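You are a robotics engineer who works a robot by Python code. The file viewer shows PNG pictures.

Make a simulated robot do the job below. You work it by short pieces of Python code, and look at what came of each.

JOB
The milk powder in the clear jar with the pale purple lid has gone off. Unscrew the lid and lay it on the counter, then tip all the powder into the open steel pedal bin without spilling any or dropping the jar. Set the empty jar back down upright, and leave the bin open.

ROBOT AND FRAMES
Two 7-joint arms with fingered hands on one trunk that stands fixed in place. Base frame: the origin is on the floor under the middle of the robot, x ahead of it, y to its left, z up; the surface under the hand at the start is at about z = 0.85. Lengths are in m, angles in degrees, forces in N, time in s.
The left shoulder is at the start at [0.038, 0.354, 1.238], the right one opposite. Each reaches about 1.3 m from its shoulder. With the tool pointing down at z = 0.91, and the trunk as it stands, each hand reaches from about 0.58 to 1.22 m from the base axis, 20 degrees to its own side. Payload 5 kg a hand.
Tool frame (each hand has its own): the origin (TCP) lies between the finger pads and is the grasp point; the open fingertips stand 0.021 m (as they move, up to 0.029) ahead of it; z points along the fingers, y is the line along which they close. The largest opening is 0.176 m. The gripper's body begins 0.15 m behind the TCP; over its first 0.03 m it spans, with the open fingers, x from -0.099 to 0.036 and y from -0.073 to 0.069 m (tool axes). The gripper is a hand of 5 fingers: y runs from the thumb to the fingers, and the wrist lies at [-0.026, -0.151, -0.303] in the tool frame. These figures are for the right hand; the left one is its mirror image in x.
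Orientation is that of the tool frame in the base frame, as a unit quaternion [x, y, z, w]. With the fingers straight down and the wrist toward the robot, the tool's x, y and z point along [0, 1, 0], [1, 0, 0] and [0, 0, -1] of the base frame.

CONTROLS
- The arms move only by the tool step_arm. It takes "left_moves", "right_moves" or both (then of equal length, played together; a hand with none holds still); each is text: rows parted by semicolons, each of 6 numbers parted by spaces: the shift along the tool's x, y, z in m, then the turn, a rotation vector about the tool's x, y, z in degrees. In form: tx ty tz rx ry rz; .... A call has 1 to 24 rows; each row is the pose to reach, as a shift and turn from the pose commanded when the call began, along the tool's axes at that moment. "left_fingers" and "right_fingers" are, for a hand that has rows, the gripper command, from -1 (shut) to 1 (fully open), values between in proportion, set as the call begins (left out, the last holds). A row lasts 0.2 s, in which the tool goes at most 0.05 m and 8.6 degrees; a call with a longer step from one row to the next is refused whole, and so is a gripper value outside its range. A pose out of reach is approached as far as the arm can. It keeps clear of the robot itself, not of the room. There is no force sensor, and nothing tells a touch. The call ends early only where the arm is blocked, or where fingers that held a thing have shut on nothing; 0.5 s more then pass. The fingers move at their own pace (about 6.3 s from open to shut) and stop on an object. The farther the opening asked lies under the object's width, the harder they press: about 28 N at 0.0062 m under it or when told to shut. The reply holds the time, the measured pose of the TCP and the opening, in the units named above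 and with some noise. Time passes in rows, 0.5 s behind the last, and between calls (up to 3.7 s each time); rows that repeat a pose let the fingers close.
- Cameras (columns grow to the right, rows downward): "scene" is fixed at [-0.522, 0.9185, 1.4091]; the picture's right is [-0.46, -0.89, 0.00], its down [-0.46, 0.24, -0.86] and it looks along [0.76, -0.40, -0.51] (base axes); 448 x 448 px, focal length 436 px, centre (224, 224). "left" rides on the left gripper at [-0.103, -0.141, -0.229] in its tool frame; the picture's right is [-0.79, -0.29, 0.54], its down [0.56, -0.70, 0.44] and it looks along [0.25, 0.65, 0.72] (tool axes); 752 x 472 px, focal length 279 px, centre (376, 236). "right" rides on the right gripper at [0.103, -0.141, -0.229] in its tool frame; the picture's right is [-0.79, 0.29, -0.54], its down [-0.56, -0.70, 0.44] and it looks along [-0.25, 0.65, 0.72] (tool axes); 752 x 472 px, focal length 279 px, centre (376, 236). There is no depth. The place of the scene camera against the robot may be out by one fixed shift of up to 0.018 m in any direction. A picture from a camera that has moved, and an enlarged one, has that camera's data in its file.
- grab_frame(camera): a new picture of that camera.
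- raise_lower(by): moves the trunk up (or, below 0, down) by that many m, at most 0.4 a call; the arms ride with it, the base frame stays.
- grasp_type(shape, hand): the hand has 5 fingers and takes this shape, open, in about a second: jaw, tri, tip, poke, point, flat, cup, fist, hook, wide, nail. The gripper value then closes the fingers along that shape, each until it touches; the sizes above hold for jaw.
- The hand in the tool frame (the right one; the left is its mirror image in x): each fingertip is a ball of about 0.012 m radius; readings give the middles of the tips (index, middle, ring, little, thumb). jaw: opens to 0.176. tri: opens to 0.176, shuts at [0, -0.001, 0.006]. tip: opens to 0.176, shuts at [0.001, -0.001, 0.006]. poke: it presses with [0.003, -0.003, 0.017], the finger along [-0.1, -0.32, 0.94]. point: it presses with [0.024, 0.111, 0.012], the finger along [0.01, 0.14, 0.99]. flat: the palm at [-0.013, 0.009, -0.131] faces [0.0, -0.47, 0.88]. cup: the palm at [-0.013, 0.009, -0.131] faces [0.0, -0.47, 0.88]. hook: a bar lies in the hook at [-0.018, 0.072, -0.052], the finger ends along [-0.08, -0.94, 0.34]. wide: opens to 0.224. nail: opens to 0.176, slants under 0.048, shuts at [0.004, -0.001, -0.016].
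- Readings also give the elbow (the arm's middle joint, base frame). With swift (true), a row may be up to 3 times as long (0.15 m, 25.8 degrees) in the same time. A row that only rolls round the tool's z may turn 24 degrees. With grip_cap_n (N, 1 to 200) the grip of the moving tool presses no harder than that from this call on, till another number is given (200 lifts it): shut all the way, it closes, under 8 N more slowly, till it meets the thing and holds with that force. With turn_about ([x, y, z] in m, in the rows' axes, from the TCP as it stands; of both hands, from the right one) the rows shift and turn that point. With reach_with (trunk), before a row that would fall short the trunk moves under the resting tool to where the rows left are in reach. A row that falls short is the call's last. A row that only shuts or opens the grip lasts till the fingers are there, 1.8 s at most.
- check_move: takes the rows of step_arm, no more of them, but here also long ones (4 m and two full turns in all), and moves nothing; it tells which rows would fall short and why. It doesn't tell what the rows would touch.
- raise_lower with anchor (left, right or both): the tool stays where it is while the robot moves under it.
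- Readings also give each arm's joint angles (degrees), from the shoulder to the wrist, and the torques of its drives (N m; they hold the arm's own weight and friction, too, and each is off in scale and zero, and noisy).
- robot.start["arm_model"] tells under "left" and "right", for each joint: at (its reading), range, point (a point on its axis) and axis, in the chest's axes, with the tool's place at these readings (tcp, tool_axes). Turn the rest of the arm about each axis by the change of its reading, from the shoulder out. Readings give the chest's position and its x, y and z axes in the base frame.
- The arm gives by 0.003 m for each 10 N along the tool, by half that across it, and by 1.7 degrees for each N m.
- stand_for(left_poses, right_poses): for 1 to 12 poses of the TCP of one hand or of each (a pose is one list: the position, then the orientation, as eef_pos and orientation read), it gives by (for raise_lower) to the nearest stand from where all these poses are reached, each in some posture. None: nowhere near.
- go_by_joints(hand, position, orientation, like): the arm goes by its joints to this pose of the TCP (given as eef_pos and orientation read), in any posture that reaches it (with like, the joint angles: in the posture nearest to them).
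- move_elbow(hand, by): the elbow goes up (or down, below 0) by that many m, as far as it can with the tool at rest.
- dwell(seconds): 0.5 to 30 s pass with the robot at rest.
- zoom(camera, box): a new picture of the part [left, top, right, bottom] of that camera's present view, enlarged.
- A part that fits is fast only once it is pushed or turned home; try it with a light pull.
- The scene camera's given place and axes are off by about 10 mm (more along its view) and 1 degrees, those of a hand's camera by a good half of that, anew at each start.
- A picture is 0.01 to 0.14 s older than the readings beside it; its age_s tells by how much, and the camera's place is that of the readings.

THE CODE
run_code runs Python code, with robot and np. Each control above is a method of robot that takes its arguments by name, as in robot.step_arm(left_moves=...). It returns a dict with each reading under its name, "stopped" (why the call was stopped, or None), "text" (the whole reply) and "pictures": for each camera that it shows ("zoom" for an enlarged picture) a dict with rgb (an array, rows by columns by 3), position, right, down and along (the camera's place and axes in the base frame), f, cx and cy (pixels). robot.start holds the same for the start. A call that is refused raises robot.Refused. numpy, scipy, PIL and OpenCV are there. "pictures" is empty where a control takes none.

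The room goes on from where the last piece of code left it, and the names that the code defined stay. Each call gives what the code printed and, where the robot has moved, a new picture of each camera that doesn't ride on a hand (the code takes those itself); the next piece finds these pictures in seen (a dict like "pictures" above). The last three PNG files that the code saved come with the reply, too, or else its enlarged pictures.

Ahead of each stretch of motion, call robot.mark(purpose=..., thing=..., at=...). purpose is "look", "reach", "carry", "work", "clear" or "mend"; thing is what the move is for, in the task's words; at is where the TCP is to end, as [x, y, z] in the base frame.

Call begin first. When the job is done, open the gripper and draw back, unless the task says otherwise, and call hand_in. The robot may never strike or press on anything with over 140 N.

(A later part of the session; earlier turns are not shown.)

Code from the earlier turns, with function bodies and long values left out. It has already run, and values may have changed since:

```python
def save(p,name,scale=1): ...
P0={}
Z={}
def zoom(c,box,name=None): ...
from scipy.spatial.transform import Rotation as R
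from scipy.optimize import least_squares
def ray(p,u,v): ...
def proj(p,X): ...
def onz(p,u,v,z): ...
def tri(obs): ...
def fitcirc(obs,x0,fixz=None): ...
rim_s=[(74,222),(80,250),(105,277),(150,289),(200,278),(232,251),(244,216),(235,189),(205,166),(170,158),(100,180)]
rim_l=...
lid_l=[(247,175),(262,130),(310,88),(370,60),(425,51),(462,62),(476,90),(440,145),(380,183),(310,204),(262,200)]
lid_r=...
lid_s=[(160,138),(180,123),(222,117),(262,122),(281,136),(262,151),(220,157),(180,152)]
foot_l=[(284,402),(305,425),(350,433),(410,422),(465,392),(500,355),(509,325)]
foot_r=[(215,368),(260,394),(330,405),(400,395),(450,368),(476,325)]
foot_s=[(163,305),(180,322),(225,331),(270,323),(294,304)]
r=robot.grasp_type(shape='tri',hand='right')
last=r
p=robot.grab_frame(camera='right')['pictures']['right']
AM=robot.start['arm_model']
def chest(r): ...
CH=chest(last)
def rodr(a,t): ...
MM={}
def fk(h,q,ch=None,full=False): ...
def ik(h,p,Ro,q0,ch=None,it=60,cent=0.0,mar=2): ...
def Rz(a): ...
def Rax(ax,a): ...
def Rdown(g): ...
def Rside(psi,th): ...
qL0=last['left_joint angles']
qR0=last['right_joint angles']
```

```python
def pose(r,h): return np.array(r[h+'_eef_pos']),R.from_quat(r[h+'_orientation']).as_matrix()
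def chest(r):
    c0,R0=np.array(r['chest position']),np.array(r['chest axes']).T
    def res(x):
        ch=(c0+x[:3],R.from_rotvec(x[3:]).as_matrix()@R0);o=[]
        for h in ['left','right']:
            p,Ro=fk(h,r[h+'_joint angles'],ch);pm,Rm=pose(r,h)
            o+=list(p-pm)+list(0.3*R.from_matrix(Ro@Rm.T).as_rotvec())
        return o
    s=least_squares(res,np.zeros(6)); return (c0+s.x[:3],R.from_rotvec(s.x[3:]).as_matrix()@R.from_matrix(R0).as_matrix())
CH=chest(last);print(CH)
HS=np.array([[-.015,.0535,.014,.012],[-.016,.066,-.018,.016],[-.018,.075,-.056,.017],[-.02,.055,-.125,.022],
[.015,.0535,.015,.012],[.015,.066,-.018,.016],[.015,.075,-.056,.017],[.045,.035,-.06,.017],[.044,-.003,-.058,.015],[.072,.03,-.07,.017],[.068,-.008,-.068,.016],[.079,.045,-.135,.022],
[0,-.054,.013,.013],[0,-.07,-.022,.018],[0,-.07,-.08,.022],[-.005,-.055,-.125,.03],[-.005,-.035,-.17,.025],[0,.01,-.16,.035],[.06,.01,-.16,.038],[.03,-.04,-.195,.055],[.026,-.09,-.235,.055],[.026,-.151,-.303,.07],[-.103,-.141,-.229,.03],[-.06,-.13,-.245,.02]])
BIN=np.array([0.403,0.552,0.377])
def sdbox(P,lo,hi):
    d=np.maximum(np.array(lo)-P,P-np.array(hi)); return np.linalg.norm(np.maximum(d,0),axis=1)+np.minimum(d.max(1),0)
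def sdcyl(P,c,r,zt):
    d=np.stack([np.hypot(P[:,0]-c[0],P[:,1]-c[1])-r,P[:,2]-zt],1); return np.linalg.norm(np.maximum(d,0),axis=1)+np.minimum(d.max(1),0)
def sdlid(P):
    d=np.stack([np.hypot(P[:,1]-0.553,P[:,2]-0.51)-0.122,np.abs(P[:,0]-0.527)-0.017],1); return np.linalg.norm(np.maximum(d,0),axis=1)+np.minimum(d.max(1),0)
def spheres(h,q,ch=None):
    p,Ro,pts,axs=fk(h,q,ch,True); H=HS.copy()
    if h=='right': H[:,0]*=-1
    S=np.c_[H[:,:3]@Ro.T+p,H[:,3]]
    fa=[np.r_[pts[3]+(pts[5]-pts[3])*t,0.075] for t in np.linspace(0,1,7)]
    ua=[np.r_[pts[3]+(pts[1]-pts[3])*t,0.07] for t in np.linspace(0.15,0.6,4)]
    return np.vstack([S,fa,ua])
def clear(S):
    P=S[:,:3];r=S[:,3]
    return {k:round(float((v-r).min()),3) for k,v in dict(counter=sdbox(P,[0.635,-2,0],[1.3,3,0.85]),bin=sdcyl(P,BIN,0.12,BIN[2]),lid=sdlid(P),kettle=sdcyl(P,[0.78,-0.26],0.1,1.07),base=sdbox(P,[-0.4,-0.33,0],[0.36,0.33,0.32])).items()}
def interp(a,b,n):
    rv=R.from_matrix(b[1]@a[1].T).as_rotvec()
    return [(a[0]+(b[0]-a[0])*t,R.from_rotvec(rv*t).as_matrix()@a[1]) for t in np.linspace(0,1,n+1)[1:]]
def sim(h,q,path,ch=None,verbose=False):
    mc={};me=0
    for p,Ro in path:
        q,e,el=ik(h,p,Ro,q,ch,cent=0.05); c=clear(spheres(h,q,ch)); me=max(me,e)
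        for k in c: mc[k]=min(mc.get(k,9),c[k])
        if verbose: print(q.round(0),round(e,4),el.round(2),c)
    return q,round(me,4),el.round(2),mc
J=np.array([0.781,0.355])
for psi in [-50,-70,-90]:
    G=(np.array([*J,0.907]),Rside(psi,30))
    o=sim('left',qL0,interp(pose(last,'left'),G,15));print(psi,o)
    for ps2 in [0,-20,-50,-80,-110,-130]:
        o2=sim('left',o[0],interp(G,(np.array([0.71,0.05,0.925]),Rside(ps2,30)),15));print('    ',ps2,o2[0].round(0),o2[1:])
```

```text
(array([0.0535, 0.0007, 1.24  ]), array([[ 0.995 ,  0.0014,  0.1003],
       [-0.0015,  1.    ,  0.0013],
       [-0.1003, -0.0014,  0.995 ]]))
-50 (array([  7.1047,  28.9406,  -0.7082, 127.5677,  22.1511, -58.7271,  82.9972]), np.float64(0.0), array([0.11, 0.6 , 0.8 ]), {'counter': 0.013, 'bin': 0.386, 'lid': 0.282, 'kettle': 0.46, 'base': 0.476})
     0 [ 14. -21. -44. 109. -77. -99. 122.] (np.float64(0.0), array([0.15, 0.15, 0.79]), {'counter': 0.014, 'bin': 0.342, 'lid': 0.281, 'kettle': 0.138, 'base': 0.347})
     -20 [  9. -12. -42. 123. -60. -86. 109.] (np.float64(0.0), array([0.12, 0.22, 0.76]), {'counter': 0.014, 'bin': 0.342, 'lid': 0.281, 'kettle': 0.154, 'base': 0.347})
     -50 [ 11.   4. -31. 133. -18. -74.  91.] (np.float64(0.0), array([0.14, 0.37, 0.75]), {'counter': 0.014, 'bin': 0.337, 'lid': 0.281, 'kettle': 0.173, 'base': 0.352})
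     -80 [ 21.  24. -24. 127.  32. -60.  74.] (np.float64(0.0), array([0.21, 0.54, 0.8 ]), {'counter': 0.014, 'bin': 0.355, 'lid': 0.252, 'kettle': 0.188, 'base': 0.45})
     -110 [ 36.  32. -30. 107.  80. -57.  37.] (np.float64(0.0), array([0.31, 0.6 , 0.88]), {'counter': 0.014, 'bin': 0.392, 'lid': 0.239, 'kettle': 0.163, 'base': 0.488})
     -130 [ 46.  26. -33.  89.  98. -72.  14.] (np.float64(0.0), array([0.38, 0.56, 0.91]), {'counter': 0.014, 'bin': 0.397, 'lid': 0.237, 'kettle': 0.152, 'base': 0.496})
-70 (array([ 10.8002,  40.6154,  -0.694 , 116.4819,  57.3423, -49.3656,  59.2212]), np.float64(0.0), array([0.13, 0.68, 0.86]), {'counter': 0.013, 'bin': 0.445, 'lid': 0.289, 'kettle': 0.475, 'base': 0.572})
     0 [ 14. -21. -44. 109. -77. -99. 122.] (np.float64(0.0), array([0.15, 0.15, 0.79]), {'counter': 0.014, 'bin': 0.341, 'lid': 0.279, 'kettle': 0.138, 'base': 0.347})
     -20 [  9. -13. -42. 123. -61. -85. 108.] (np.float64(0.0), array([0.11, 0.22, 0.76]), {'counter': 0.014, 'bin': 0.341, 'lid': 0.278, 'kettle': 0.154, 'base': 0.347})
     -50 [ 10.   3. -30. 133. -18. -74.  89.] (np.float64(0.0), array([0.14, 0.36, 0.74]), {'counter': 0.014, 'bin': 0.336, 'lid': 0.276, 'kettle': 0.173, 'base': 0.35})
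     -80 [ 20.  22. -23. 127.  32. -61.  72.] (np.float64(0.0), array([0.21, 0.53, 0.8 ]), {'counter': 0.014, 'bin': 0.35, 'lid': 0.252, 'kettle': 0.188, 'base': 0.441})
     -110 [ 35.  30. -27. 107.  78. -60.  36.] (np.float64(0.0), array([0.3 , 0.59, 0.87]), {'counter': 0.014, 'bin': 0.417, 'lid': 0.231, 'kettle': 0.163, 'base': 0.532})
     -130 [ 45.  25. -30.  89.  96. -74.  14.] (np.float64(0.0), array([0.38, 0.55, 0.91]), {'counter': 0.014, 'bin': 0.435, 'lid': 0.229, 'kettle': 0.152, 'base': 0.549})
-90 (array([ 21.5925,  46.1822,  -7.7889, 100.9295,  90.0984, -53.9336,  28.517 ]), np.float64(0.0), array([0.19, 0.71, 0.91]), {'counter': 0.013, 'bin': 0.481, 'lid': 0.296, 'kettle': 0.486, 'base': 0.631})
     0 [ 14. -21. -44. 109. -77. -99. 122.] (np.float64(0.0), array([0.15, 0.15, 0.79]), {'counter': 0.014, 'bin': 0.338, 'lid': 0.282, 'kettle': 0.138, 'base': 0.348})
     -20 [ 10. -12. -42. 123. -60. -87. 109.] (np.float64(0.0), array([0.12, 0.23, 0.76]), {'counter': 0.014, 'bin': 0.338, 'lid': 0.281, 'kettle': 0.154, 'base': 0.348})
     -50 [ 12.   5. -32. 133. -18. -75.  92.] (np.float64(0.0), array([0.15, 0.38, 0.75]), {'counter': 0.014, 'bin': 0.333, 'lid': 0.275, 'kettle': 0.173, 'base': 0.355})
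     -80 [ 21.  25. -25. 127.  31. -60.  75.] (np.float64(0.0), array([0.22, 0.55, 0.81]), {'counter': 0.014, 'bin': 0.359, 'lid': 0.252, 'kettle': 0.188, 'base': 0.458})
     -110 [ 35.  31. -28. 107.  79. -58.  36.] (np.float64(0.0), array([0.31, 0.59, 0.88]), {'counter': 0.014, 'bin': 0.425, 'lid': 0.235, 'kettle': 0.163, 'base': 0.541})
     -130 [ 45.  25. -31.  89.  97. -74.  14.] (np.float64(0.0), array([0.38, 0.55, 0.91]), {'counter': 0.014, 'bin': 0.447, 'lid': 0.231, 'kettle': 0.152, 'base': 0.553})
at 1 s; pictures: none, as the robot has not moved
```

```python
def pourpath(psi,al,th=30,tmax=175,lipz=0.47,dpsi=0,n=18):
    a=np.array([-np.cos(np.radians(th)),0,-np.sin(np.radians(th))]); mouth=np.array([0,0,0.014])+a*0.056
    out=[]
    for t in np.linspace(0,tmax,n):
        ps=psi+dpsi*t/tmax
        b=np.radians(ps-90+al); d=np.array([np.cos(b),np.sin(b),0]); ax=np.cross([0,0,1],d)
        R0=Rside(ps,th); lip=mouth+R0.T@d*0.031
        Ro=Rax(ax,t)@R0
        L=np.array([BIN[0]-0.01,BIN[1],lipz+0.1*max(0,1-t/70)])+d*(-0.025+0.05*max(0,(t-100)/75))
        out.append((L-Ro@lip,Ro))
    return out
G=(np.array([0.5,0.4,0.93]),Rside(-60,30))
qg=sim('left',qL0,interp(pose(last,'left'),G,15))[0]
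import time;t0=time.time()
for dz in [0,-0.25]:
  ch=(CH[0]+[0,0,dz],CH[1])
  for psi in [-40,-70,-100,-130]:
    for al in [20,45,70]:
        pp=pourpath(psi,al)
        o=sim('left',qg,interp((G[0]+[0,0,dz],G[1]),pp[0],8),ch)
        o2=sim('left',o[0],pp,ch)
        print(dz,psi,al,o[0].round(0),o[1],'|',o2[0].round(0),o2[1],o2[2],o2[3])
print(time.time()-t0)
```

```text
0 -40 20 [-31.  -0.  40. 100.  97. -39. -18.] 0.0179 | [  -3.  -18.   78.   93.  104. -113. -170.] 0.2173 [-0.01  0.23  0.76] {'counter': 0.167, 'bin': 0.04, 'lid': 0.042, 'kettle': 0.719, 'base': 0.162}
0 -40 45 [-32.  -1.  42. 100.  99. -41. -20.] 0.0186 | [ -23.   13.  -19.   68.   32.   80. -123.] 0.1949 [-0.14  0.45  0.79] {'counter': 0.14, 'bin': 0.057, 'lid': 0.015, 'kettle': 0.634, 'base': 0.015}
0 -40 70 [-34.  -3.  43. 101. 101. -42. -22.] 0.0198 | [  -4.   -7.  -10.   55. -125.  -95.   28.] 0.0 [0.02 0.29 0.74] {'counter': 0.113, 'bin': 0.072, 'lid': -0.012, 'kettle': 0.464, 'base': -0.023}
0 -70 20 [-22.  17.  37.  85. 101. -64. -26.] 0.0067 | [ -14.   -1.   55.   83.  116. -113. -170.] 0.2194 [-0.09  0.38  0.76] {'counter': 0.12, 'bin': 0.04, 'lid': -0.005, 'kettle': 0.719, 'base': 0.276}
0 -70 45 [-23.  17.  39.  84. 102. -65. -27.] 0.0066 | [   2.  -21.   89.   95.   99. -113. -170.] 0.2333 [0.04 0.21 0.76] {'counter': 0.146, 'bin': 0.057, 'lid': 0.021, 'kettle': 0.627, 'base': 0.187}
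0 -70 70 [-24.  17.  41.  84. 103. -67. -28.] 0.0072 | [ -21.  -11.    7.   68.   16.   74. -123.] 0.0002 [-0.13  0.26  0.78] {'counter': 0.171, 'bin': 0.075, 'lid': 0.046, 'kettle': 0.59, 'base': 0.017}
0 -100 20 [ -8.  32.  22.  68. 104. -83. -37.] 0.0 | [ -17.   19.   34.   77.  127. -113. -170.] 0.254 [-0.09  0.53  0.79] {'counter': 0.08, 'bin': 0.04, 'lid': -0.033, 'kettle': 0.721, 'base': 0.281}
0 -100 45 [ -8.  33.  23.  66. 104. -85. -38.] 0.0 | [  -9.  -12.   70.   90.  108. -113. -170.] 0.2118 [-0.05  0.29  0.75] {'counter': 0.09, 'bin': 0.057, 'lid': -0.034, 'kettle': 0.735, 'base': 0.283}
0 -100 70 [ -9.  34.  24.  64. 105. -86. -39.] 0.0 | [ -26.   21.  -24.   70.   31.   81. -118.] 0.1551 [-0.16  0.52  0.82] {'counter': 0.109, 'bin': 0.076, 'lid': -0.016, 'kettle': 0.668, 'base': 0.061}
0 -130 20 [  13.   38.   -1.   52.  101. -100.  -49.] 0.0 | [ -13.   41.    6.   70.  140. -113. -170.] 0.3136 [-0.06  0.63  0.84] {'counter': 0.016, 'bin': 0.055, 'lid': -0.033, 'kettle': 0.688, 'base': 0.251}
0 -130 45 [  15.   39.   -2.   47.  101. -101.  -52.] 0.0 | [ -16.    7.   49.   81.  119. -113. -170.] 0.2287 [-0.1   0.45  0.77] {'counter': 0.015, 'bin': 0.057, 'lid': -0.034, 'kettle': 0.715, 'base': 0.281}
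0 -130 70 [  17.   40.   -2.   43.  100. -103.  -55.] 0.0 | [  -1.  -21.   86.   97.  101. -113. -170.] 0.2188 [0.01 0.21 0.76] {'counter': 0.024, 'bin': 0.076, 'lid': -0.033, 'kettle': 0.711, 'base': 0.248}
-0.25 -40 20 [-38.   0.  51. 131.  78. -47.  21.] 0.0309 | [  -4.  -21.   78.  112.  118. -113. -170.] 0.0927 [-0.01  0.21  0.51] {'counter': 0.167, 'bin': 0.04, 'lid': 0.042, 'kettle': 0.714, 'base': 0.08}
-0.25 -40 45 [-40.  -1.  53. 131.  82. -48.  17.] 0.0316 | [ -44.  -11.   10.  114.   -4.   49. -100.] 0.0 [-0.29  0.27  0.64] {'counter': 0.18, 'bin': 0.057, 'lid': 0.055, 'kettle': 0.634, 'base': 0.015}
-0.25 -40 70 [-42.  -3.  53. 131.  85. -48.  14.] 0.0329 | [ -10.   13.  -33.  103. -108.  -98.  -10.] 0.0782 [-0.04  0.45  0.51] {'counter': 0.113, 'bin': 0.008, 'lid': -0.012, 'kettle': 0.464, 'base': -0.023}
-0.25 -70 20 [-30.  20.  49. 115.  98. -67.   4.] 0.0191 | [ -17.    0.   56.  101.  132. -113. -170.] 0.0939 [-0.11  0.39  0.52] {'counter': 0.12, 'bin': 0.04, 'lid': -0.005, 'kettle': 0.729, 'base': 0.107}
-0.25 -70 45 [-31.  20.  51. 113. 100. -69.   2.] 0.019 | [   1.  -21.   87.  114.  113. -113. -170.] 0.1326 [0.02 0.21 0.51] {'counter': 0.146, 'bin': 0.057, 'lid': 0.021, 'kettle': 0.706, 'base': 0.105}
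-0.25 -70 70 [-33.  19.  53. 113. 101. -71.   0.] 0.0196 | [ -38.    4.  -13.  113. -136.  -60.   24.] 0.0558 [-0.25  0.39  0.6 ] {'counter': 0.164, 'bin': 0.051, 'lid': 0.039, 'kettle': 0.59, 'base': 0.017}
-0.25 -100 20 [-19.  38.  36.  98. 109. -84. -10.] 0.0082 | [ -22.   23.   36.   93.  146. -113. -170.] 0.1392 [-0.12  0.57  0.57] {'counter': 0.08, 'bin': 0.04, 'lid': -0.033, 'kettle': 0.739, 'base': 0.192}
-0.25 -100 45 [-19.  38.  37.  96. 110. -86. -11.] 0.0073 | [ -11.  -13.   71.  108.  123. -113. -170.] 0.0855 [-0.07  0.27  0.51] {'counter': 0.09, 'bin': 0.057, 'lid': -0.034, 'kettle': 0.735, 'base': 0.106}
-0.25 -100 70 [-21.  39.  39.  95. 111. -87. -13.] 0.0071 | [ -49.   30.  -13.  115.   38.   62. -131.] 0.1318 [-0.28  0.59  0.7 ] {'counter': 0.109, 'bin': 0.076, 'lid': -0.016, 'kettle': 0.668, 'base': 0.061}
-0.25 -130 20 [  0.  50.  11.  85. 116. -99. -22.] 0.0 | [ -20.   43.   17.   90.  156. -113. -170.] 0.2137 [-0.07  0.7   0.65] {'counter': 0.016, 'bin': 0.035, 'lid': -0.033, 'kettle': 0.688, 'base': 0.253}
-0.25 -130 45 [   2.   51.   10.   82.  116. -100.  -24.] 0.0 | [ -20.   10.   50.   97.  137. -113. -170.] 0.1072 [-0.13  0.47  0.54] {'counter': 0.015, 'bin': 0.057, 'lid': -0.034, 'kettle': 0.715, 'base': 0.184}
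-0.25 -130 70 [   1.   52.   11.   80.  117. -102.  -26.] 0.0 | [  -3.  -21.   84.  114.  116. -113. -170.] 0.0987 [-0.01  0.21  0.51] {'counter': 0.024, 'bin': 0.076, 'lid': -0.033, 'kettle': 0.726, 'base': 0.116}
2.937891960144043
at 1 s; pictures: none, as the robot has not moved
```

```python
def margin(h,q): rg=MM[h]['rg']; return np.minimum(q-rg[:,0],rg[:,1]-q)
def sim2(h,q,path,ch=None,cent=0.1):
    mc={};me=0;mm=999;qs=[]
    for p,Ro in path:
        q,e,el=ik(h,p,Ro,q,ch,cent=cent,it=25); c=clear(spheres(h,q,ch)); me=max(me,e); mm=min(mm,margin(h,q).min());qs.append(q)
        for k in c: mc[k]=min(mc.get(k,9),c[k])
        if e>0.01: break
    return np.array(qs),round(me,4),round(mm),el.round(2),mc
res=[]
t0=time.time()
for dz in [-0.2,-0.3,-0.38]:
  ch=(CH[0]+[0,0,dz],CH[1])
  for psi in [-40,-70,-100,-130]:
    for al in [0,30,60,90]:
      for dpsi in [-60,-30,0,30,60]:
        pp=pourpath(psi,al,th=28,tmax=170,dpsi=dpsi)
        q,e,el=ik('left',*pp[0],[-20,35,30,100,100,-60,10],ch,cent=0.1)
        o=sim2('left',q,pp,ch)
        if o[1]<1e-3: res.append((dz,psi,al,dpsi,o))
print(time.time()-t0,len(res))
res.sort(key=lambda x:-min(x[4][2],min(x[4][4].values())*500))
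for dz,psi,al,dpsi,o in res[:30]: print(dz,psi,al,dpsi,o[0][0].round(0),o[0][-1].round(0),'step',np.abs(np.diff(o[0],axis=0)).max().round(0),o[2],o[3],list(o[4].values()))
```

```text
7.441812038421631 16
-0.2 -40 60 -60 [-43.   0.  48. 125.  91. -41.   6.] [-52.  23.   5. 107.   6.  59. -86.] step 12.0 7 [-0.31  0.55  0.76] [0.166, 0.065, 0.041, 0.697, 0.153]
-0.2 -70 60 0 [-33.  20.  48. 107. 105. -66.  -7.] [ -46.    0.    1.  112.   16.   49. -112.] step 12.0 6 [-0.31  0.36  0.69] [0.161, 0.065, 0.036, 0.644, 0.048]
-0.3 -40 30 30 [-44.   5.  52. 134.  83. -43.  25.] [ -46.   -4.    4.  122.   11.   43. -107.] step 26.0 6 [-0.31  0.32  0.6 ] [0.169, 0.047, 0.044, 0.63, 0.021]
-0.2 -40 60 -30 [-43.   0.  48. 125.  91. -41.   6.] [-44. -13.  11. 112.  -5.  47. -93.] step 17.0 2 [-0.29  0.25  0.69] [0.179, 0.065, 0.054, 0.644, 0.048]
-0.3 -40 30 60 [-44.   5.  52. 134.  83. -43.  25.] [ -32.  -17.   -1.  116.   31.   50. -147.] step 16.0 2 [-0.2   0.21  0.53] [0.122, 0.047, -0.003, 0.565, -0.004]
-0.2 -70 60 30 [-33.  20.  48. 107. 105. -66.  -7.] [ -29.    2.  -16.  107. -126.  -69.   19.] step 56.0 2 [-0.2   0.36  0.61] [0.143, 0.065, 0.018, 0.57, -0.006]
-0.38 -70 60 -60 [-36.  25.  60. 122. 107. -69.  13.] [ -15.   -9.   70.  117.  129. -108. -170.] step 16.0 2 [-0.1   0.31  0.39] [0.13, 0.065, 0.005, 0.733, -0.008]
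-0.38 -40 30 -30 [-45.   8.  59. 141.  81. -47.  37.] [ -13.  -13.   69.  116.  130. -108. -170.] step 17.0 2 [-0.08  0.27  0.38] [0.164, 0.047, 0.039, 0.724, -0.011]
-0.38 -70 30 0 [-35.  27.  57. 122. 105. -67.  16.] [ -12.  -13.   70.  116.  129. -109. -169.] step 13.0 3 [-0.08  0.27  0.38] [0.129, 0.047, 0.004, 0.724, -0.012]
-0.2 -100 60 60 [-20.  39.  33.  89. 113. -84. -18.] [ -32.  -16.   -2.  107.   33.   55. -145.] step 34.0 2 [-0.2   0.22  0.63] [0.103, 0.065, -0.022, 0.57, -0.006]
-0.38 -40 0 30 [-43.  10.  56. 142.  75. -46.  42.] [  -6.  -17.   72.  114.  128. -112. -170.] step 24.0 2 [-0.02  0.25  0.38] [0.153, 0.025, 0.028, 0.706, -0.023]
-0.38 -70 0 60 [-34.  27.  55. 125. 102. -64.  18.] [  -6.  -17.   72.  114.  128. -112. -170.] step 14.0 2 [-0.02  0.25  0.38] [0.118, 0.025, -0.007, 0.706, -0.031]
-0.38 -100 60 -30 [-24.  45.  46. 103. 119. -86.  -1.] [ -15.   -9.   70.  117.  129. -108. -170.] step 14.0 2 [-0.1   0.31  0.39] [0.091, 0.065, -0.031, 0.736, -0.008]
-0.38 -100 30 30 [-22.  44.  43. 105. 118. -84.   1.] [ -11.  -14.   70.  116.  129. -109. -169.] step 11.0 3 [-0.07  0.27  0.38] [0.085, 0.047, -0.033, 0.724, -0.016]
-0.38 -130 30 60 [ -0.  57.  15.  92. 126. -99. -12.] [ -11.  -14.   70.  116.  129. -109. -169.] step 11.0 3 [-0.07  0.27  0.38] [0.021, 0.047, -0.033, 0.705, -0.016]
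-0.38 -130 60 0 [  -0.   58.   15.   88.  127. -101.  -15.] [ -15.   -9.   70.  117.  129. -108. -170.] step 12.0 2 [-0.1   0.31  0.39] [0.018, 0.065, -0.033, 0.733, -0.008]
at 1 s; pictures: none, as the robot has not moved
```

```python
print('fender',tri([(Z['bs'],330,276),(Z['bl'],664,215)]))
for z in [0.25,0.3,0.33]: print(z,onz(P0['scene'],304,330,z),onz(P0['scene'],385,447,z),onz(P0['scene'],378,299,z))
def clr_raw(S):
    P=S[:,:3];r=S[:,3]
    base=np.minimum(sdbox(P,[-0.4,-0.29,0],[0.3,0.29,0.31]),sdbox(P,[-0.4,-0.36,0],[0.34,0.36,0.2]))
    col=np.minimum(np.hypot(P[:,0]+0.03,P[:,1])-0.13,9)
    return np.array([sdbox(P,[0.635,-2,0],[1.3,3,0.85]),sdcyl(P,BIN,0.12,BIN[2]),sdlid(P),base,col])-r
def jar_tool(th):
    a=np.array([-np.cos(np.radians(th)),0,-np.sin(np.radians(th))]); c=np.array([0,0,0.014]); return a,c+a*0.056
def knot(q,ch,th,t):
    p,Ro=fk('left',q,ch); a,m=jar_tool(th); A=Ro@a; M=p+Ro@m
    tl=np.degrees(np.arccos(np.clip(A[2],-1,1))); dn=np.array([0,0,-1.])+A*A[2]; dn/=np.linalg.norm(dn)+1e-9
    d=np.r_[A[:2],0]/(np.linalg.norm(A[:2])+1e-9); L=M+dn*0.031
    S=np.vstack([spheres('left',q,ch),np.r_[M-A*0.08,0.05]])
    c=clr_raw(S).min(1)
    tgt=BIN+[-0.01,0,0]+d*(-0.025+0.04*max(0,(t-110)/65))
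    w=1 if t>=50 else 0.05
    return np.r_[(tl-t)*0.5,(L-tgt)[:2]*200*w,max(0,L[2]-(0.46 if 70<t<135 else 0.50))*150*w,max(0,0.42-L[2])*300,np.maximum(0,0.045-c)*500,np.maximum(0,15-margin('left',q))*0.5],L,d,c,Ro
from scipy.sparse import lil_matrix
TS=[20,50,80,105,130,155,175]
def opt(dz,th,Q0):
    ch=(CH[0]+[0,0,dz],CH[1]);n=len(TS)
    def f(x):
        Q=x.reshape(n,7)
        return np.r_[np.concatenate([knot(Q[k],ch,th,TS[k])[0] for k in range(n)]),0.06*np.diff(Q,axis=0).ravel()]
    m=17;sp=lil_matrix((m*n+7*(n-1),7*n),dtype=int)
    for k in range(n): sp[m*k:m*k+m,7*k:7*k+7]=1
    for i in range(7*(n-1)): sp[m*n+i,i]=1;sp[m*n+i,i+7]=1
    s=least_squares(f,Q0.ravel(),jac_sparsity=sp,max_nfev=60,x_scale=10)
    return s.cost,s.x.reshape(n,7)
# final poses first
rng=np.random.default_rng(0);t0=time.time()
FIN=[]
for dz in [-0.1,-0.25,-0.38]:
    ch=(CH[0]+[0,0,dz],CH[1])
    for i in range(25):
        rg=MM['left']['rg'];q=rng.uniform(rg[:,0],rg[:,1]);q[:3]=rng.uniform([-50,0,-60],[40,60,60])
        s=least_squares(lambda q:knot(q,ch,28,175)[0],q,max_nfev=60,x_scale=10)
        if s.cost<3:
            k=knot(s.x,ch,28,175);FIN.append((dz,s.x));print(dz,round(s.cost,2),s.x.round(0),'wrist',fk('left',s.x,ch,True)[2][5].round(2),'el',fk('left',s.x,ch,True)[2][3].round(2))
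print(time.time()-t0)
```

```text
fender (array([0.3529, 0.2783, 0.1568]), [np.float64(0.013163809780509026), np.float64(0.013163809780509059)])
0.25 [0.3799 0.1135 0.25  ] [-0.0917  0.1857  0.25  ] [ 0.3817 -0.2537  0.25  ]
0.3 [0.341  0.1482 0.3   ] [-0.1102  0.2173  0.3   ] [ 0.3427 -0.2031  0.3   ]
0.33 [0.3176 0.169  0.33  ] [-0.1214  0.2363  0.33  ] [ 0.3193 -0.1728  0.33  ]
-0.1 0.0 [ -26.   27.   17.   64.  149. -100.  120.] wrist [0.11 0.8  0.41] el [-0.14  0.59  0.74]
-0.1 0.0 [-35.  -8.  36.  92. 141. -78. 124.] wrist [0.02 0.57 0.45] el [-0.24  0.31  0.74]
-0.1 0.0 [ -10.   55.  -74.   97. -108.  -98.   31.] wrist [0.02 0.47 0.46] el [-0.01  0.74  0.83]
-0.1 0.0 [-28.  16.  22.  76. -33.  97. -51.] wrist [0.12 0.7  0.42] el [-0.17  0.5   0.72]
-0.1 0.0 [ -30.   34.  -37.   99. -116.  -84.   25.] wrist [0.07 0.37 0.46] el [-0.16  0.62  0.77]
-0.1 0.0 [-29.  11.  35.  79. -42.  99. -44.] wrist [0.07 0.74 0.45] el [-0.19  0.47  0.72]
-0.1 0.0 [ -19.   42.  -55.   99.   71.   93. -156.] wrist [0.07 0.36 0.46] el [-0.08  0.67  0.77]
-0.1 0.0 [-38.  -8.  29.  95. -31.  70. -65.] wrist [0.02 0.53 0.46] el [-0.26  0.3   0.75]
-0.1 0.0 [ -28.   17.  -27.   97. -117.  -83.   15.] wrist [0.14 0.27 0.46] el [-0.18  0.48  0.72]
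-0.1 0.0 [ -15.   60.  -68.   93. -121.  -92.   46.] wrist [0.01 0.56 0.46] el [-0.02  0.77  0.87]
-0.1 0.0 [-38.  -8.  29.  95. -31.  69. -66.] wrist [0.02 0.53 0.46] el [-0.26  0.3   0.76]
-0.1 0.0 [ -43.   27.  -13.   97. -146.  -66.   56.] wrist [0.02 0.47 0.45] el [-0.25  0.57  0.81]
-0.1 0.0 [-31.  28.  18.  73. -30. 100. -52.] wrist [0.11 0.8  0.46] el [-0.17  0.6   0.77]
-0.1 0.0 [-39.  -8.  28.  96. -30.  68. -67.] wrist [0.02 0.52 0.46] el [-0.26  0.3   0.76]
-0.25 0.0 [ -40.   -3.  -10.  119. -132.  -58.   13.] wrist [0.16 0.26 0.46] el [-0.27  0.32  0.61]
-0.25 0.0 [ -10.   63.  -65.  114. -104. -100.   16.] wrist [0.11 0.47 0.41] el [0.01 0.78 0.74]
-0.25 0.0 [  49.   85. -132.   98.   39.   97. -112.] wrist [0.1  0.8  0.46] el [0.09 0.85 0.92]
-0.25 0.0 [-34.  -8.  50. 110. -47.  87. -28.] wrist [0.03 0.67 0.46] el [-0.24  0.31  0.59]
-0.25 0.0 [-39.  62.   3.  83.  -5.  98. -63.] wrist [0.22 0.89 0.46] el [-0.08  0.79  0.79]
-0.25 0.0 [ -46.   31.  -20.  121. -122.  -68.   21.] wrist [0.06 0.37 0.45] el [-0.26  0.6   0.69]
-0.25 0.0 [ -19.   76.  -57.   93. -148.  -92.   76.] wrist [0.09 0.75 0.39] el [0.01 0.83 0.84]
-0.25 0.0 [ -51.   23.   -1.  117.   37.   55. -134.] wrist [0.07 0.47 0.43] el [-0.3   0.55  0.7 ]
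-0.25 0.0 [-23.  73. -28.  79.   8. 100. -78.] wrist [0.25 0.89 0.44] el [0.01 0.83 0.83]
-0.25 0.0 [-40.  20.  34.  97. 149. -90. 142.] wrist [0.09 0.78 0.45] el [-0.25  0.55  0.64]
-0.25 0.0 [  28.   79. -120.  112.   60.   99. -138.] wrist [0.02 0.63 0.46] el [0.09 0.84 0.87]
-0.25 0.36 [-16.  14. -29. 110.  73. 100. 158.] wrist [0.3  0.22 0.45] el [-0.09  0.45  0.52]
-0.25 0.36 [-16.  14. -29. 110.  73. 100. 158.] wrist [0.3  0.22 0.45] el [-0.09  0.45  0.52]
-0.25 0.0 [-51.  -5.  12. 119.  -7.  47. -89.] wrist [0.05 0.43 0.44] el [-0.34  0.32  0.68]
-0.25 0.0 [-18.  74. -42.  78.  12. 100. -84.] wrist [0.2  0.88 0.41] el [0.02 0.83 0.83]
-0.25 0.0 [ -49.    3.   -4.  122.   37.   49. -145.] wrist [0.08 0.34 0.46] el [-0.33  0.38  0.67]
-0.25 0.0 [-40.  39.  17.  87. -20.  96. -48.] wrist [0.15 0.82 0.41] el [-0.19  0.68  0.7 ]
-0.25 0.0 [-51.  -8.  19. 120. -19.  50. -74.] wrist [0.03 0.46 0.46] el [-0.33  0.3   0.68]
-0.38 0.0 [-51.  56.  30.  95.  -9. 100. -42.] wrist [0.24 0.9  0.46] el [-0.14  0.78  0.68]
-0.38 0.0 [-51.  45.  33. 103. -10.  85. -47.] wrist [0.19 0.85 0.45] el [-0.21  0.72  0.64]
-0.38 1.15 [ -35.   33.   38.   96.  151. -101.  154.] wrist [0.2  0.88 0.42] el [-0.18  0.65  0.53]
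-0.38 0.0 [ -51.   96.  -27.   98. -149. -100.   78.] wrist [0.15 0.85 0.39] el [0.1  0.85 0.85]
-0.38 0.0 [-26.  10. -21. 129.  67.  81. 153.] wrist [0.26 0.24 0.44] el [-0.17  0.43  0.42]
-0.38 0.0 [  17.   85. -108.  129.   66.   99. -152.] wrist [0.01 0.56 0.42] el [0.06 0.85 0.78]
-0.38 0.0 [-48.  -8.  43. 129. 143. -65. 147.] wrist [0.02 0.6  0.45] el [-0.33  0.31  0.54]
-0.38 0.0 [-49.  -1.  14. 129.  -8.  42. -83.] wrist [0.1  0.45 0.39] el [-0.33  0.35  0.54]
-0.38 0.0 [-29.   0. -16. 129.  62.  72. 157.] wrist [0.26 0.24 0.44] el [-0.19  0.35  0.42]
-0.38 0.0 [ -47.   99.  -41.  119. -133.  -98.   56.] wrist [0.07 0.71 0.43] el [0.12 0.85 0.87]
-0.38 0.0 [ 140.   78.  132.  113. -135. -100.   60.] wrist [0.08 0.77 0.44] el [0.13 0.85 0.89]
-0.38 0.0 [ -50.   96.  -43.  129. -119. -100.   35.] wrist [0.02 0.62 0.46] el [0.09 0.85 0.85]
-0.38 0.0 [-17.  29. -35. 129.  76. 100. 148.] wrist [0.25 0.26 0.43] el [-0.08  0.58  0.43]
-0.38 0.0 [-21.  22. -29. 129.  73.  92. 150.] wrist [0.25 0.26 0.43] el [-0.12  0.52  0.42]
-0.38 0.0 [-46.  10.  45. 117. 149. -77. 149.] wrist [0.06 0.73 0.44] el [-0.3   0.47  0.53]
8.319916725158691
at 1 s; pictures: none, as the robot has not moved
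```

```python
def backchain(dz,th,qf,bias):
    ch=(CH[0]+[0,0,dz],CH[1]);Q=[];q=np.array(qf,float)
    for t in TS[::-1]:
        qp=q+(bias if Q else 0)
        q=least_squares(lambda x:np.r_[knot(x,ch,th,t)[0],0.06*(x-qp)],qp,max_nfev=40,x_scale=10).x;Q.append(q)
    return np.array(Q[::-1])
SOL=[];t0=time.time()
for dz,qf in [(-0.15,[-35,20,20,90,-25,85,-55]),(-0.15,[-43,27,-13,97,-146,-66,56]),(-0.2,[-45,23,-1,110,37,55,-134]),(-0.15,[-15,60,-68,93,-121,-92,46]),(-0.15,[-35,20,20,90,155,-85,125]),(-0.25,[-39,62,3,83,-5,98,-63])]:
    for b in [0,20,-20]:
        c,Q=opt(dz,28,backchain(dz,28,qf,np.array([0,0,0,0,0,0,b])));SOL.append((c,dz,Q))
        print(len(SOL)-1,dz,b,round(c,1),Q[0].round(0),Q[3].round(0),Q[-1].round(0))
print(time.time()-t0)
```

```text
0 -0.15 0 4.6 [-44.  -8.  14. 118.  67.  29.   5.] [-45.   4.  15. 109.  21.  44. -33.] [-46.  10.  16. 101. -16.  66. -70.]
1 -0.15 20 5.4 [-44.  -8.  22. 117.  34.  16.  40.] [-43.   1.  24. 107.  -5.  43.  -5.] [-41.   2.  28.  99. -32.  75. -53.]
2 -0.15 -20 9.4 [ -48.   33.   39.  121.  -89.   51. -156.] [-44.  60.  19. 104. -68.  75. -83.] [-40.  28.  20.  86. -21.  84. -61.]
3 -0.15 0 4.1 [-38.  -8.  -5. 128. -82. -73. 140.] [ -42.   12.   -7.  112. -117.  -67.   98.] [ -43.   29.  -13.  103. -149.  -64.   61.]
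4 -0.15 20 4.3 [-44.   2.  -3. 126. -83. -63. 152.] [ -46.   22.   -6.  112. -119.  -62.  108.] [ -46.   36.  -14.  103. -149.  -66.   65.]
5 -0.15 -20 11.4 [ -38.  101.  -29.  103. -149.  -41.  -74.] [ -48.  106.  -31.  119. -124.  -33.   11.] [ -42.   50.  -29.  104. -129.  -76.   44.]
6 -0.2 0 94.3 [ -53.   26.   -3.  126.  -82.  -50. -158.] [ -61.   26.   10.  132.   11.   -1. -157.] [ -47.   21.   -3.  110.   36.   58. -134.]
7 -0.2 20 4.4 [-45.  -3.   3. 129.  93.  52. -27.] [-49.  13.   1. 118.  55.  53. -70.] [ -51.   23.    2.  106.   20.   58. -111.]
8 -0.2 -20 93.9 [ -53.   24.   11.  122.  -70.  -41. -158.] [ -61.   26.   10.  132.   11.   -1. -157.] [ -47.   19.   -3.  110.   36.   57. -136.]
9 -0.15 0 4.4 [-34.   1. -13. 129. -79. -89. 140.] [ -38.   26.  -19.  110. -109.  -81.   96.] [ -38.   43.  -25.   98. -144.  -73.   62.]
10 -0.15 20 5.4 [ -34.   35.  -30.  128.  -67. -100.  157.] [ -30.   57.  -43.  108. -100.  -93.  108.] [ -24.   65.  -52.   94. -140.  -87.   66.]
11 -0.15 -20 12.2 [  -5.  101.  -60.  112. -138.  -31.  -83.] [ -13.   96.  -61.  125. -106.  -25.   -4.] [ -19.   62.  -64.  104. -114.  -92.   34.]
12 -0.15 0 8.6 [-48.  23.  39. 129.  67. -44.  49.] [-41.  40.  29. 111.  99. -81. 111.] [-35.  13.  32.  89. 146. -86. 129.]
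13 -0.15 20 76.6 [ 92.  14. 126. 129. 149. 101. 107.] [-38. -11.  16. 135. 152.  32. 160.] [-43.  -8.  28. 105. 149. -64. 118.]
14 -0.15 -20 9.6 [-44.  32.  39. 118.  93. -59.  20.] [-39.  55.  21. 104. 107. -82.  99.] [-34.  21.  27.  83. 149. -90. 127.]
15 -0.25 0 8.8 [ -45.   32.   51.  127.  -85.   66. -150.] [-49.  65.  31. 109. -64.  86. -82.] [-44.  42.  21.  92. -14.  88. -56.]
16 -0.25 20 7.4 [-51.  -2.  18. 128.  59.  19.  23.] [-49.  19.  15. 109.  22.  57. -19.] [-49.  47.  15.  94. -10.  90. -55.]
17 -0.25 -20 11.6 [ -35.   44.   46.  121.  -69.   84. -157.] [ -38.   88.    7.   99.  -53.   84. -105.] [-40.  64.  -1.  84.  -0.  95. -69.]
29.362613439559937
at 1 s; pictures: none, as the robot has not moved
```

```python
def describe(dz,Q,th=28):
    ch=(CH[0]+[0,0,dz],CH[1])
    for q,t in zip(Q,TS):
        _,L,d,c,Ro=knot(q,ch,th,t); ax=np.cross([0,0,1],d); R0=Rax(ax,-t)@Ro
        psi=np.degrees(np.arctan2(R0[1,1],R0[0,1]))-90; b=np.degrees(np.arctan2(d[1],d[0])); pts=fk('left',q,ch,True)[2]
        print(t,'psi',round(psi),'beta',round(b),'al',round(b-psi+90),'L',L.round(3),'wr',pts[5].round(2),'el',pts[3].round(2),c.round(3),q.round(0))
for i in [3,9,10,0]:
    print(i);describe(SOL[i][1],SOL[i][2])
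```

```text
3
20 psi 27 beta -31 al 33 L [0.4   0.549 0.541] wr [0.2  0.29 0.63] el [-0.25  0.28  0.7 ] [0.233 0.05  0.108 0.242 0.079] [-38.  -8.  -5. 128. -82. -73. 140.]
50 psi 17 beta -45 al 28 L [0.375 0.57  0.5  ] wr [0.16 0.32 0.57] el [-0.27  0.34  0.71] [0.267 0.045 0.142 0.187 0.122] [-41.  -1.  -4. 122. -93. -72. 126.]
80 psi 3 beta -57 al 30 L [0.379 0.573 0.46 ] wr [0.14 0.34 0.52] el [-0.28  0.4   0.72] [0.246 0.045 0.121 0.14  0.16 ] [ -41.    6.   -5.  115. -105.  -69.  111.]
105 psi -8 beta -66 al 31 L [0.383 0.575 0.457] wr [0.12 0.37 0.49] el [-0.27  0.45  0.73] [0.218 0.06  0.093 0.095 0.186] [ -42.   12.   -7.  112. -117.  -67.   98.]
130 psi -20 beta -77 al 34 L [0.39  0.564 0.46 ] wr [0.1  0.39 0.47] el [-0.27  0.5   0.74] [0.195 0.083 0.07  0.094 0.209] [ -42.   18.  -10.  108. -128.  -65.   85.]
155 psi -32 beta -86 al 36 L [0.393 0.549 0.481] wr [0.08 0.43 0.45] el [-0.26  0.55  0.75] [0.19  0.09  0.065 0.122 0.234] [ -42.   24.  -12.  105. -140.  -64.   72.]
175 psi -56 beta -101 al 45 L [0.39  0.537 0.5  ] wr [0.06 0.46 0.44] el [-0.25  0.59  0.77] [0.199 0.09  0.074 0.141 0.249] [ -43.   29.  -13.  103. -149.  -64.   61.]
9
20 psi 30 beta -27 al 33 L [0.399 0.546 0.558] wr [0.22 0.27 0.65] el [-0.23  0.36  0.68] [0.236 0.067 0.111 0.26  0.11 ] [-34.   1. -13. 129. -79. -89. 140.]
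50 psi 19 beta -43 al 28 L [0.375 0.569 0.5  ] wr [0.18 0.31 0.57] el [-0.25  0.43  0.7 ] [0.27  0.046 0.145 0.187 0.149] [-37.  10. -13. 122. -87. -88. 125.]
80 psi 4 beta -57 al 29 L [0.379 0.573 0.461] wr [0.14 0.34 0.52] el [-0.24  0.51  0.72] [0.247 0.045 0.122 0.137 0.176] [-38.  19. -16. 115. -97. -84. 108.]
105 psi -7 beta -68 al 29 L [0.384 0.575 0.459] wr [0.11 0.38 0.48] el [-0.23  0.56  0.73] [0.218 0.059 0.093 0.093 0.199] [ -38.   26.  -19.  110. -109.  -81.   96.]
130 psi -19 beta -79 al 30 L [0.39  0.564 0.46 ] wr [0.08 0.42 0.45] el [-0.21  0.61  0.75] [0.198 0.078 0.073 0.106 0.231] [ -38.   32.  -22.  105. -121.  -78.   84.]
155 psi -30 beta -89 al 31 L [0.393 0.549 0.474] wr [0.07 0.47 0.43] el [-0.19  0.65  0.77] [0.192 0.078 0.067 0.144 0.274] [ -38.   38.  -24.  101. -134.  -75.   72.]
175 psi -37 beta -97 al 31 L [0.391 0.537 0.488] wr [0.06 0.52 0.42] el [-0.17  0.68  0.79] [0.196 0.076 0.071 0.18  0.285] [ -38.   43.  -25.   98. -144.  -73.   62.]
10
20 psi 13 beta -53 al 24 L [0.398 0.53  0.544] wr [0.14 0.32 0.61] el [-0.18  0.63  0.74] [0.221 0.052 0.096 0.23  0.161] [ -34.   35.  -30.  128.  -67. -100.  157.]
50 psi 1 beta -65 al 23 L [0.383 0.575 0.5  ] wr [0.1  0.4  0.55] el [-0.15  0.7   0.79] [0.236 0.045 0.111 0.188 0.212] [ -35.   45.  -32.  120.  -75. -100.  142.]
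80 psi -19 beta -80 al 29 L [0.388 0.577 0.461] wr [0.08 0.46 0.51] el [-0.11  0.74  0.82] [0.212 0.045 0.087 0.165 0.265] [-33.  54. -38. 114. -86. -95. 123.]
105 psi -30 beta -91 al 30 L [0.393 0.578 0.456] wr [0.06 0.5  0.48] el [-0.09  0.76  0.83] [0.191 0.058 0.066 0.149 0.308] [ -30.   57.  -43.  108. -100.  -93.  108.]
130 psi -44 beta -102 al 32 L [0.395 0.565 0.46 ] wr [0.06 0.55 0.46] el [-0.07  0.77  0.84] [0.181 0.08  0.056 0.185 0.323] [ -27.   60.  -47.  102. -114.  -90.   93.]
155 psi -56 beta -113 al 33 L [0.392 0.55  0.482] wr [0.06 0.6  0.45] el [-0.05  0.78  0.86] [0.191 0.088 0.066 0.23  0.329] [ -25.   63.  -50.   98. -129.  -88.   78.]
175 psi -88 beta -132 al 46 L [0.383 0.541 0.5  ] wr [0.06 0.64 0.44] el [-0.04  0.8   0.87] [0.218 0.091 0.093 0.219 0.333] [ -24.   65.  -52.   94. -140.  -87.   66.]
0
20 psi -1 beta -104 al -13 L [0.396 0.547 0.536] wr [0.1  0.42 0.54] el [-0.29  0.29  0.74] [0.176 0.045 0.051 0.189 0.135] [-44.  -8.  14. 118.  67.  29.   5.]
50 psi -11 beta -83 al 17 L [0.39  0.577 0.5  ] wr [0.08 0.47 0.52] el [-0.31  0.34  0.74] [0.204 0.045 0.079 0.205 0.152] [-46.  -3.  17. 115.  51.  33.  -8.]
80 psi -25 beta -87 al 29 L [0.391 0.577 0.462] wr [0.07 0.5  0.51] el [-0.31  0.38  0.75] [0.198 0.045 0.073 0.177 0.169] [-46.   2.  16. 113.  35.  36. -22.]
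105 psi -32 beta -91 al 31 L [0.393 0.577 0.456] wr [0.06 0.5  0.49] el [-0.3   0.4   0.74] [0.19  0.059 0.065 0.15  0.176] [-45.   4.  15. 109.  21.  44. -33.]
130 psi -41 beta -98 al 33 L [0.395 0.565 0.46 ] wr [0.06 0.51 0.47] el [-0.3   0.42  0.74] [0.185 0.083 0.06  0.166 0.183] [-45.   6.  14. 105.   7.  52. -45.]
155 psi -50 beta -105 al 35 L [0.392 0.549 0.492] wr [0.05 0.54 0.46] el [-0.3   0.44  0.75] [0.191 0.09  0.066 0.208 0.192] [-45.   8.  14. 104.  -6.  60. -58.]
175 psi -119 beta -140 al 69 L [0.382 0.542 0.5  ] wr [0.03 0.57 0.45] el [-0.3   0.45  0.75] [0.221 0.104 0.096 0.207 0.197] [-46.  10.  16. 101. -16.  66. -70.]
at 1 s; pictures: none, as the robot has not moved
```

```python
CMD={h:pose(last,h) for h in ['left','right']}
def rows(h,path,base=None):
    p0,R0=base or CMD[h]
    return '; '.join(' '.join('%.5f'%v for v in R0.T@(p-p0))+' '+' '.join('%.3f'%v for v in R.from_matrix(R0.T@Ro).as_rotvec(degrees=True)) for p,Ro in path)
for dz in [0.15,0.22]:
  for psi,dpsi in [(15,-50),(10,-35)]:
    pp=[(p+[0,0,dz],Ro) for p,Ro in pourpath(psi,32,th=28,tmax=178,dpsi=dpsi,n=12)]
    path=[(np.array([*J,0.907]),Rside(-60,28)),(np.array([0.71,0.05,0.925]),Rside(-30,28)),(np.array([0.71,0.05,0.925]),Rside(-90,28)),(np.array([0.5,0.45,0.95]),Rside(-20,28))]+pp
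    print(dz,psi,dpsi,robot.check_move(left_moves=rows('left',path))['text'])
for c in [(0.71,0.05),(0.70,0.0),(0.68,0.05)]:
    path=[(np.array([*c,1.04]),Rdown(-90)),(np.array([*c,0.985]),Rdown(-90))]+[(np.array([*c,0.985]),Rdown(g)) for g in range(-60,241,20)]
    print(c,robot.check_move(right_moves=rows('right',path))['text'])
```

```text
0.15 15 -50 left hand would fall short: row 4, 5, 6, 7, 8, 9, 10, 11, 12, 13, 14, 15, 16 (row 4: joint 4 at its end (1 is at the shoulder); short by 0.269 m and 44.0 degrees; another posture of the arm reaches the last pose; with reach_with the robot looks for a place from which the rows are in reach)
left fingertips at the last pose, as now bent (base frame): [[0.436, 0.408, 0.667], [0.424, 0.402, 0.694], [0.407, 0.392, 0.716], [0.37, 0.375, 0.726], [0.332, 0.58, 0.67]]
0.15 10 -35 left hand would fall short: row 4, 5, 6, 7, 8, 9, 10, 11, 12, 13, 14, 15, 16 (row 4: joint 4 at its end (1 is at the shoulder); short by 0.269 m and 44.0 degrees; another posture of the arm reaches the last pose; with reach_with the robot looks for a place from which the rows are in reach)
left fingertips at the last pose, as now bent (base frame): [[0.46, 0.417, 0.667], [0.45, 0.41, 0.694], [0.435, 0.397, 0.716], [0.401, 0.374, 0.726], [0.328, 0.569, 0.67]]
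0.22 15 -50 left hand would fall short: row 4, 5, 6, 7, 8, 9, 10, 11, 12, 13, 14, 15, 16 (row 4: joint 4 at its end (1 is at the shoulder); short by 0.269 m and 44.0 degrees; another posture of the arm reaches the last pose; with reach_with the robot looks for a place from which the rows are in reach)
left fingertips at the last pose, as now bent (base frame): [[0.436, 0.407, 0.737], [0.424, 0.402, 0.764], [0.407, 0.392, 0.786], [0.37, 0.375, 0.796], [0.332, 0.58, 0.74]]
0.22 10 -35 left hand would fall short: row 4, 5, 6, 7, 8, 9, 10, 11, 12, 13, 14, 15, 16 (row 4: joint 4 at its end (1 is at the shoulder); short by 0.269 m and 44.0 degrees; another posture of the arm reaches the last pose; with reach_with the robot looks for a place from which the rows are in reach)
left fingertips at the last pose, as now bent (base frame): [[0.46, 0.417, 0.737], [0.45, 0.41, 0.764], [0.435, 0.397, 0.786], [0.401, 0.374, 0.796], [0.328, 0.569, 0.74]]
(0.71, 0.05) right hand would fall short: row 15, 16, 17, 18 (row 15: the arm would meet the robot's body; short by 0.0 m and 60.0 degrees; another posture of the arm reaches the last pose; with reach_with the robot looks for a place from which the rows are in reach)
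right fingertips at the last pose, as now bent (base frame): [[0.673, -0.043, 0.977], [0.646, -0.029, 0.976], [0.677, 0.084, 1.072], [0.661, 0.096, 1.082], [0.76, 0.138, 0.98]]
(0.7, 0.0) right hand would fall short: row 15, 16, 17, 18 (row 15: the arm would meet the robot's body; short by 0.0 m and 55.0 degrees; another posture of the arm reaches the last pose; with reach_with the robot looks for a place from which the rows are in reach)
right fingertips at the last pose, as now bent (base frame): [[0.663, -0.093, 0.977], [0.636, -0.079, 0.976], [0.667, 0.034, 1.072], [0.651, 0.046, 1.082], [0.75, 0.088, 0.98]]
(0.68, 0.05) right hand would fall short: row 15, 16, 17, 18 (row 15: the arm would meet the robot's body; short by 0.0 m and 64.0 degrees; another posture of the arm reaches the last pose; with reach_with the robot looks for a place from which the rows are in reach)
right fingertips at the last pose, as now bent (base frame): [[0.643, -0.043, 0.977], [0.616, -0.029, 0.976], [0.647, 0.084, 1.072], [0.631, 0.096, 1.082], [0.73, 0.138, 0.98]]
at 1 s; pictures: scene
```

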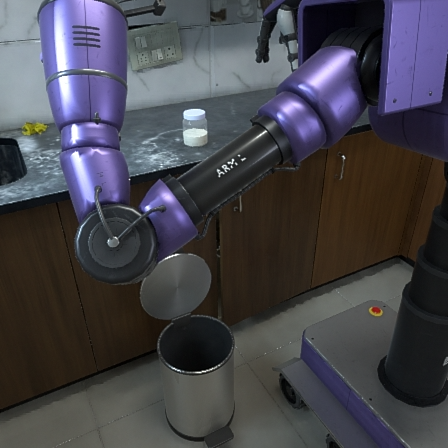

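```python
def chk(**k):
    t=robot.check_move(**k)['text']; return ' | '.join(l[:260] for l in t.split('\n') if 'fingertips' not in l)
for dz in [0.12,0.2]:
  for psi,dpsi in [(15,-50),(0,-35)]:
    pp=[(p+[0,0,dz],Ro) for p,Ro in pourpath(psi,32,th=28,tmax=178,dpsi=dpsi,n=12)]
    pre=[(np.array([*J,0.907]),Rside(-60,28)),(np.array([0.71,0.03,0.925]),Rside(-30,28)),(np.array([0.71,0.03,0.925]),Rside(-100,28))]
    for nm,via in dict(r=[(np.array([0.56,0.03,0.925]),Rside(-70,28)),(np.array([0.53,0.1,0.8]),Rside(-40,28))],l=[(np.array([0.65,0.4,0.93]),Rside(-90,28)),(np.array([0.5,0.55,0.92]),Rside(-65,28)),(np.array([0.42,0.55,0.78]),Rside(-35,28))]).items():
        print(dz,psi,dpsi,nm,chk(left_moves=rows('left',pre+via+pp)))
for dz in [0,-0.12]:
  for c in [(0.71,0.05),(0.70,-0.02)]:
    path=[(np.array([*c,1.04+dz]),Rdown(-90)),(np.array([*c,0.985+dz]),Rdown(-90))]+[(np.array([*c,0.985+dz]),Rdown(g)) for g in range(-60,241,20)]
    print(dz,c,chk(right_moves=rows('right',path)))
    path=[(np.array([*c,0.985+dz]),Rdown(g)) for g in range(-90,-171,-10)]
    print(dz,c,chk(right_moves=rows('right',path)))
```

```text
0.12 15 -50 r left hand would fall short: row 4, 5 (row 4: joint 4 at its end (1 is at the shoulder); short by 0.008 m and 1.0 degrees; another posture of the arm reaches the last pose; with reach_with the robot looks for a place from which the rows are in reach)
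0.12 15 -50 l left hand would fall short: row 7 (row 7: the arm would meet the robot's body; short by 0.08 m and 26.0 degrees; another posture of the arm reaches the last pose; with reach_with the robot looks for a place from which the rows are in reach)
0.12 0 -35 r left hand would fall short: row 4, 5 (row 4: joint 4 at its end (1 is at the shoulder); short by 0.008 m and 1.0 degrees; another posture of the arm reaches the last pose; with reach_with the robot looks for a place from which the rows are in reach)
0.12 0 -35 l left hand would fall short: row 7 (row 7: the arm would meet the robot's body; short by 0.027 m and 6.0 degrees; another posture of the arm reaches the last pose; with reach_with the robot looks for a place from which the rows are in reach)
0.2 15 -50 r left hand would fall short: row 4, 5 (row 4: joint 4 at its end (1 is at the shoulder); short by 0.008 m and 1.0 degrees; another posture of the arm reaches the last pose; with reach_with the robot looks for a place from which the rows are in reach)
0.2 15 -50 l left hand would fall short: row 7 (row 7: the arm would meet the robot's body; short by 0.051 m and 26.0 degrees; another posture of the arm reaches the last pose; with reach_with the robot looks for a place from which the rows are in reach)
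0.2 0 -35 r left hand would fall short: row 4, 5 (row 4: joint 4 at its end (1 is at the shoulder); short by 0.008 m and 1.0 degrees; another posture of the arm reaches the last pose; with reach_with the robot looks for a place from which the rows are in reach)
0.2 0 -35 l left hand would fall short: row 7 (row 7: the arm would meet the robot's body; short by 0.021 m and 7.0 degrees; another posture of the arm reaches the last pose; with reach_with the robot looks for a place from which the rows are in reach)
0 (0.71, 0.05) right hand would fall short: row 15, 16, 17, 18 (row 15: the arm would meet the robot's body; short by 0.0 m and 60.0 degrees; another posture of the arm reaches the last pose; with reach_with the robot looks for a place from which the rows are in reach)
0 (0.71, 0.05) right hand would fall short: row 5, 6, 7, 8, 9 (row 5: the arm would meet the robot's body; short by 0.0 m and 10.0 degrees; another posture of the arm reaches the last pose; with reach_with the robot looks for a place from which the rows are in reach)
0 (0.7, -0.02) right hand would fall short: row 15, 16, 17, 18 (row 15: joint 3, 7 at its end (1 is at the shoulder); short by 0.003 m and 51.0 degrees; another posture of the arm reaches the last pose; with reach_with the robot looks for a place from which the rows are in r
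0 (0.7, -0.02) right hand would fall short: row 6, 7, 8, 9 (row 6: joint 3, 7 at its end (1 is at the shoulder); short by 0.0 m and 12.0 degrees; another posture of the arm reaches the last pose; with reach_with the robot looks for a place from which the rows are in reach)
-0.12 (0.71, 0.05) right hand would fall short: row 15, 16, 17, 18 (row 15: the arm would meet the robot's body; short by 0.0 m and 62.0 degrees; another posture of the arm reaches the last pose; with reach_with the robot looks for a place from which the rows are in reach)
-0.12 (0.71, 0.05) right hand would fall short: row 5, 6, 7, 8, 9 (row 5: the arm would meet the robot's body; short by 0.0 m and 13.0 degrees; another posture of the arm reaches the last pose; with reach_with the robot looks for a place from which the rows are in reach)
-0.12 (0.7, -0.02) right hand would fall short: row 15, 16, 17, 18 (row 15: joint 3, 7 at its end (1 is at the shoulder); short by 0.002 m and 55.0 degrees; another posture of the arm reaches the last pose; with reach_with the robot looks for a place from which the rows are in r
-0.12 (0.7, -0.02) right hand would fall short: row 5, 6, 7, 8, 9 (row 5: joint 3, 7 at its end (1 is at the shoulder); short by 0.001 m and 6.0 degrees; another posture of the arm reaches the last pose; with reach_with the robot looks for a place from which the rows are in reac
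at 1 s; pictures: scene
```

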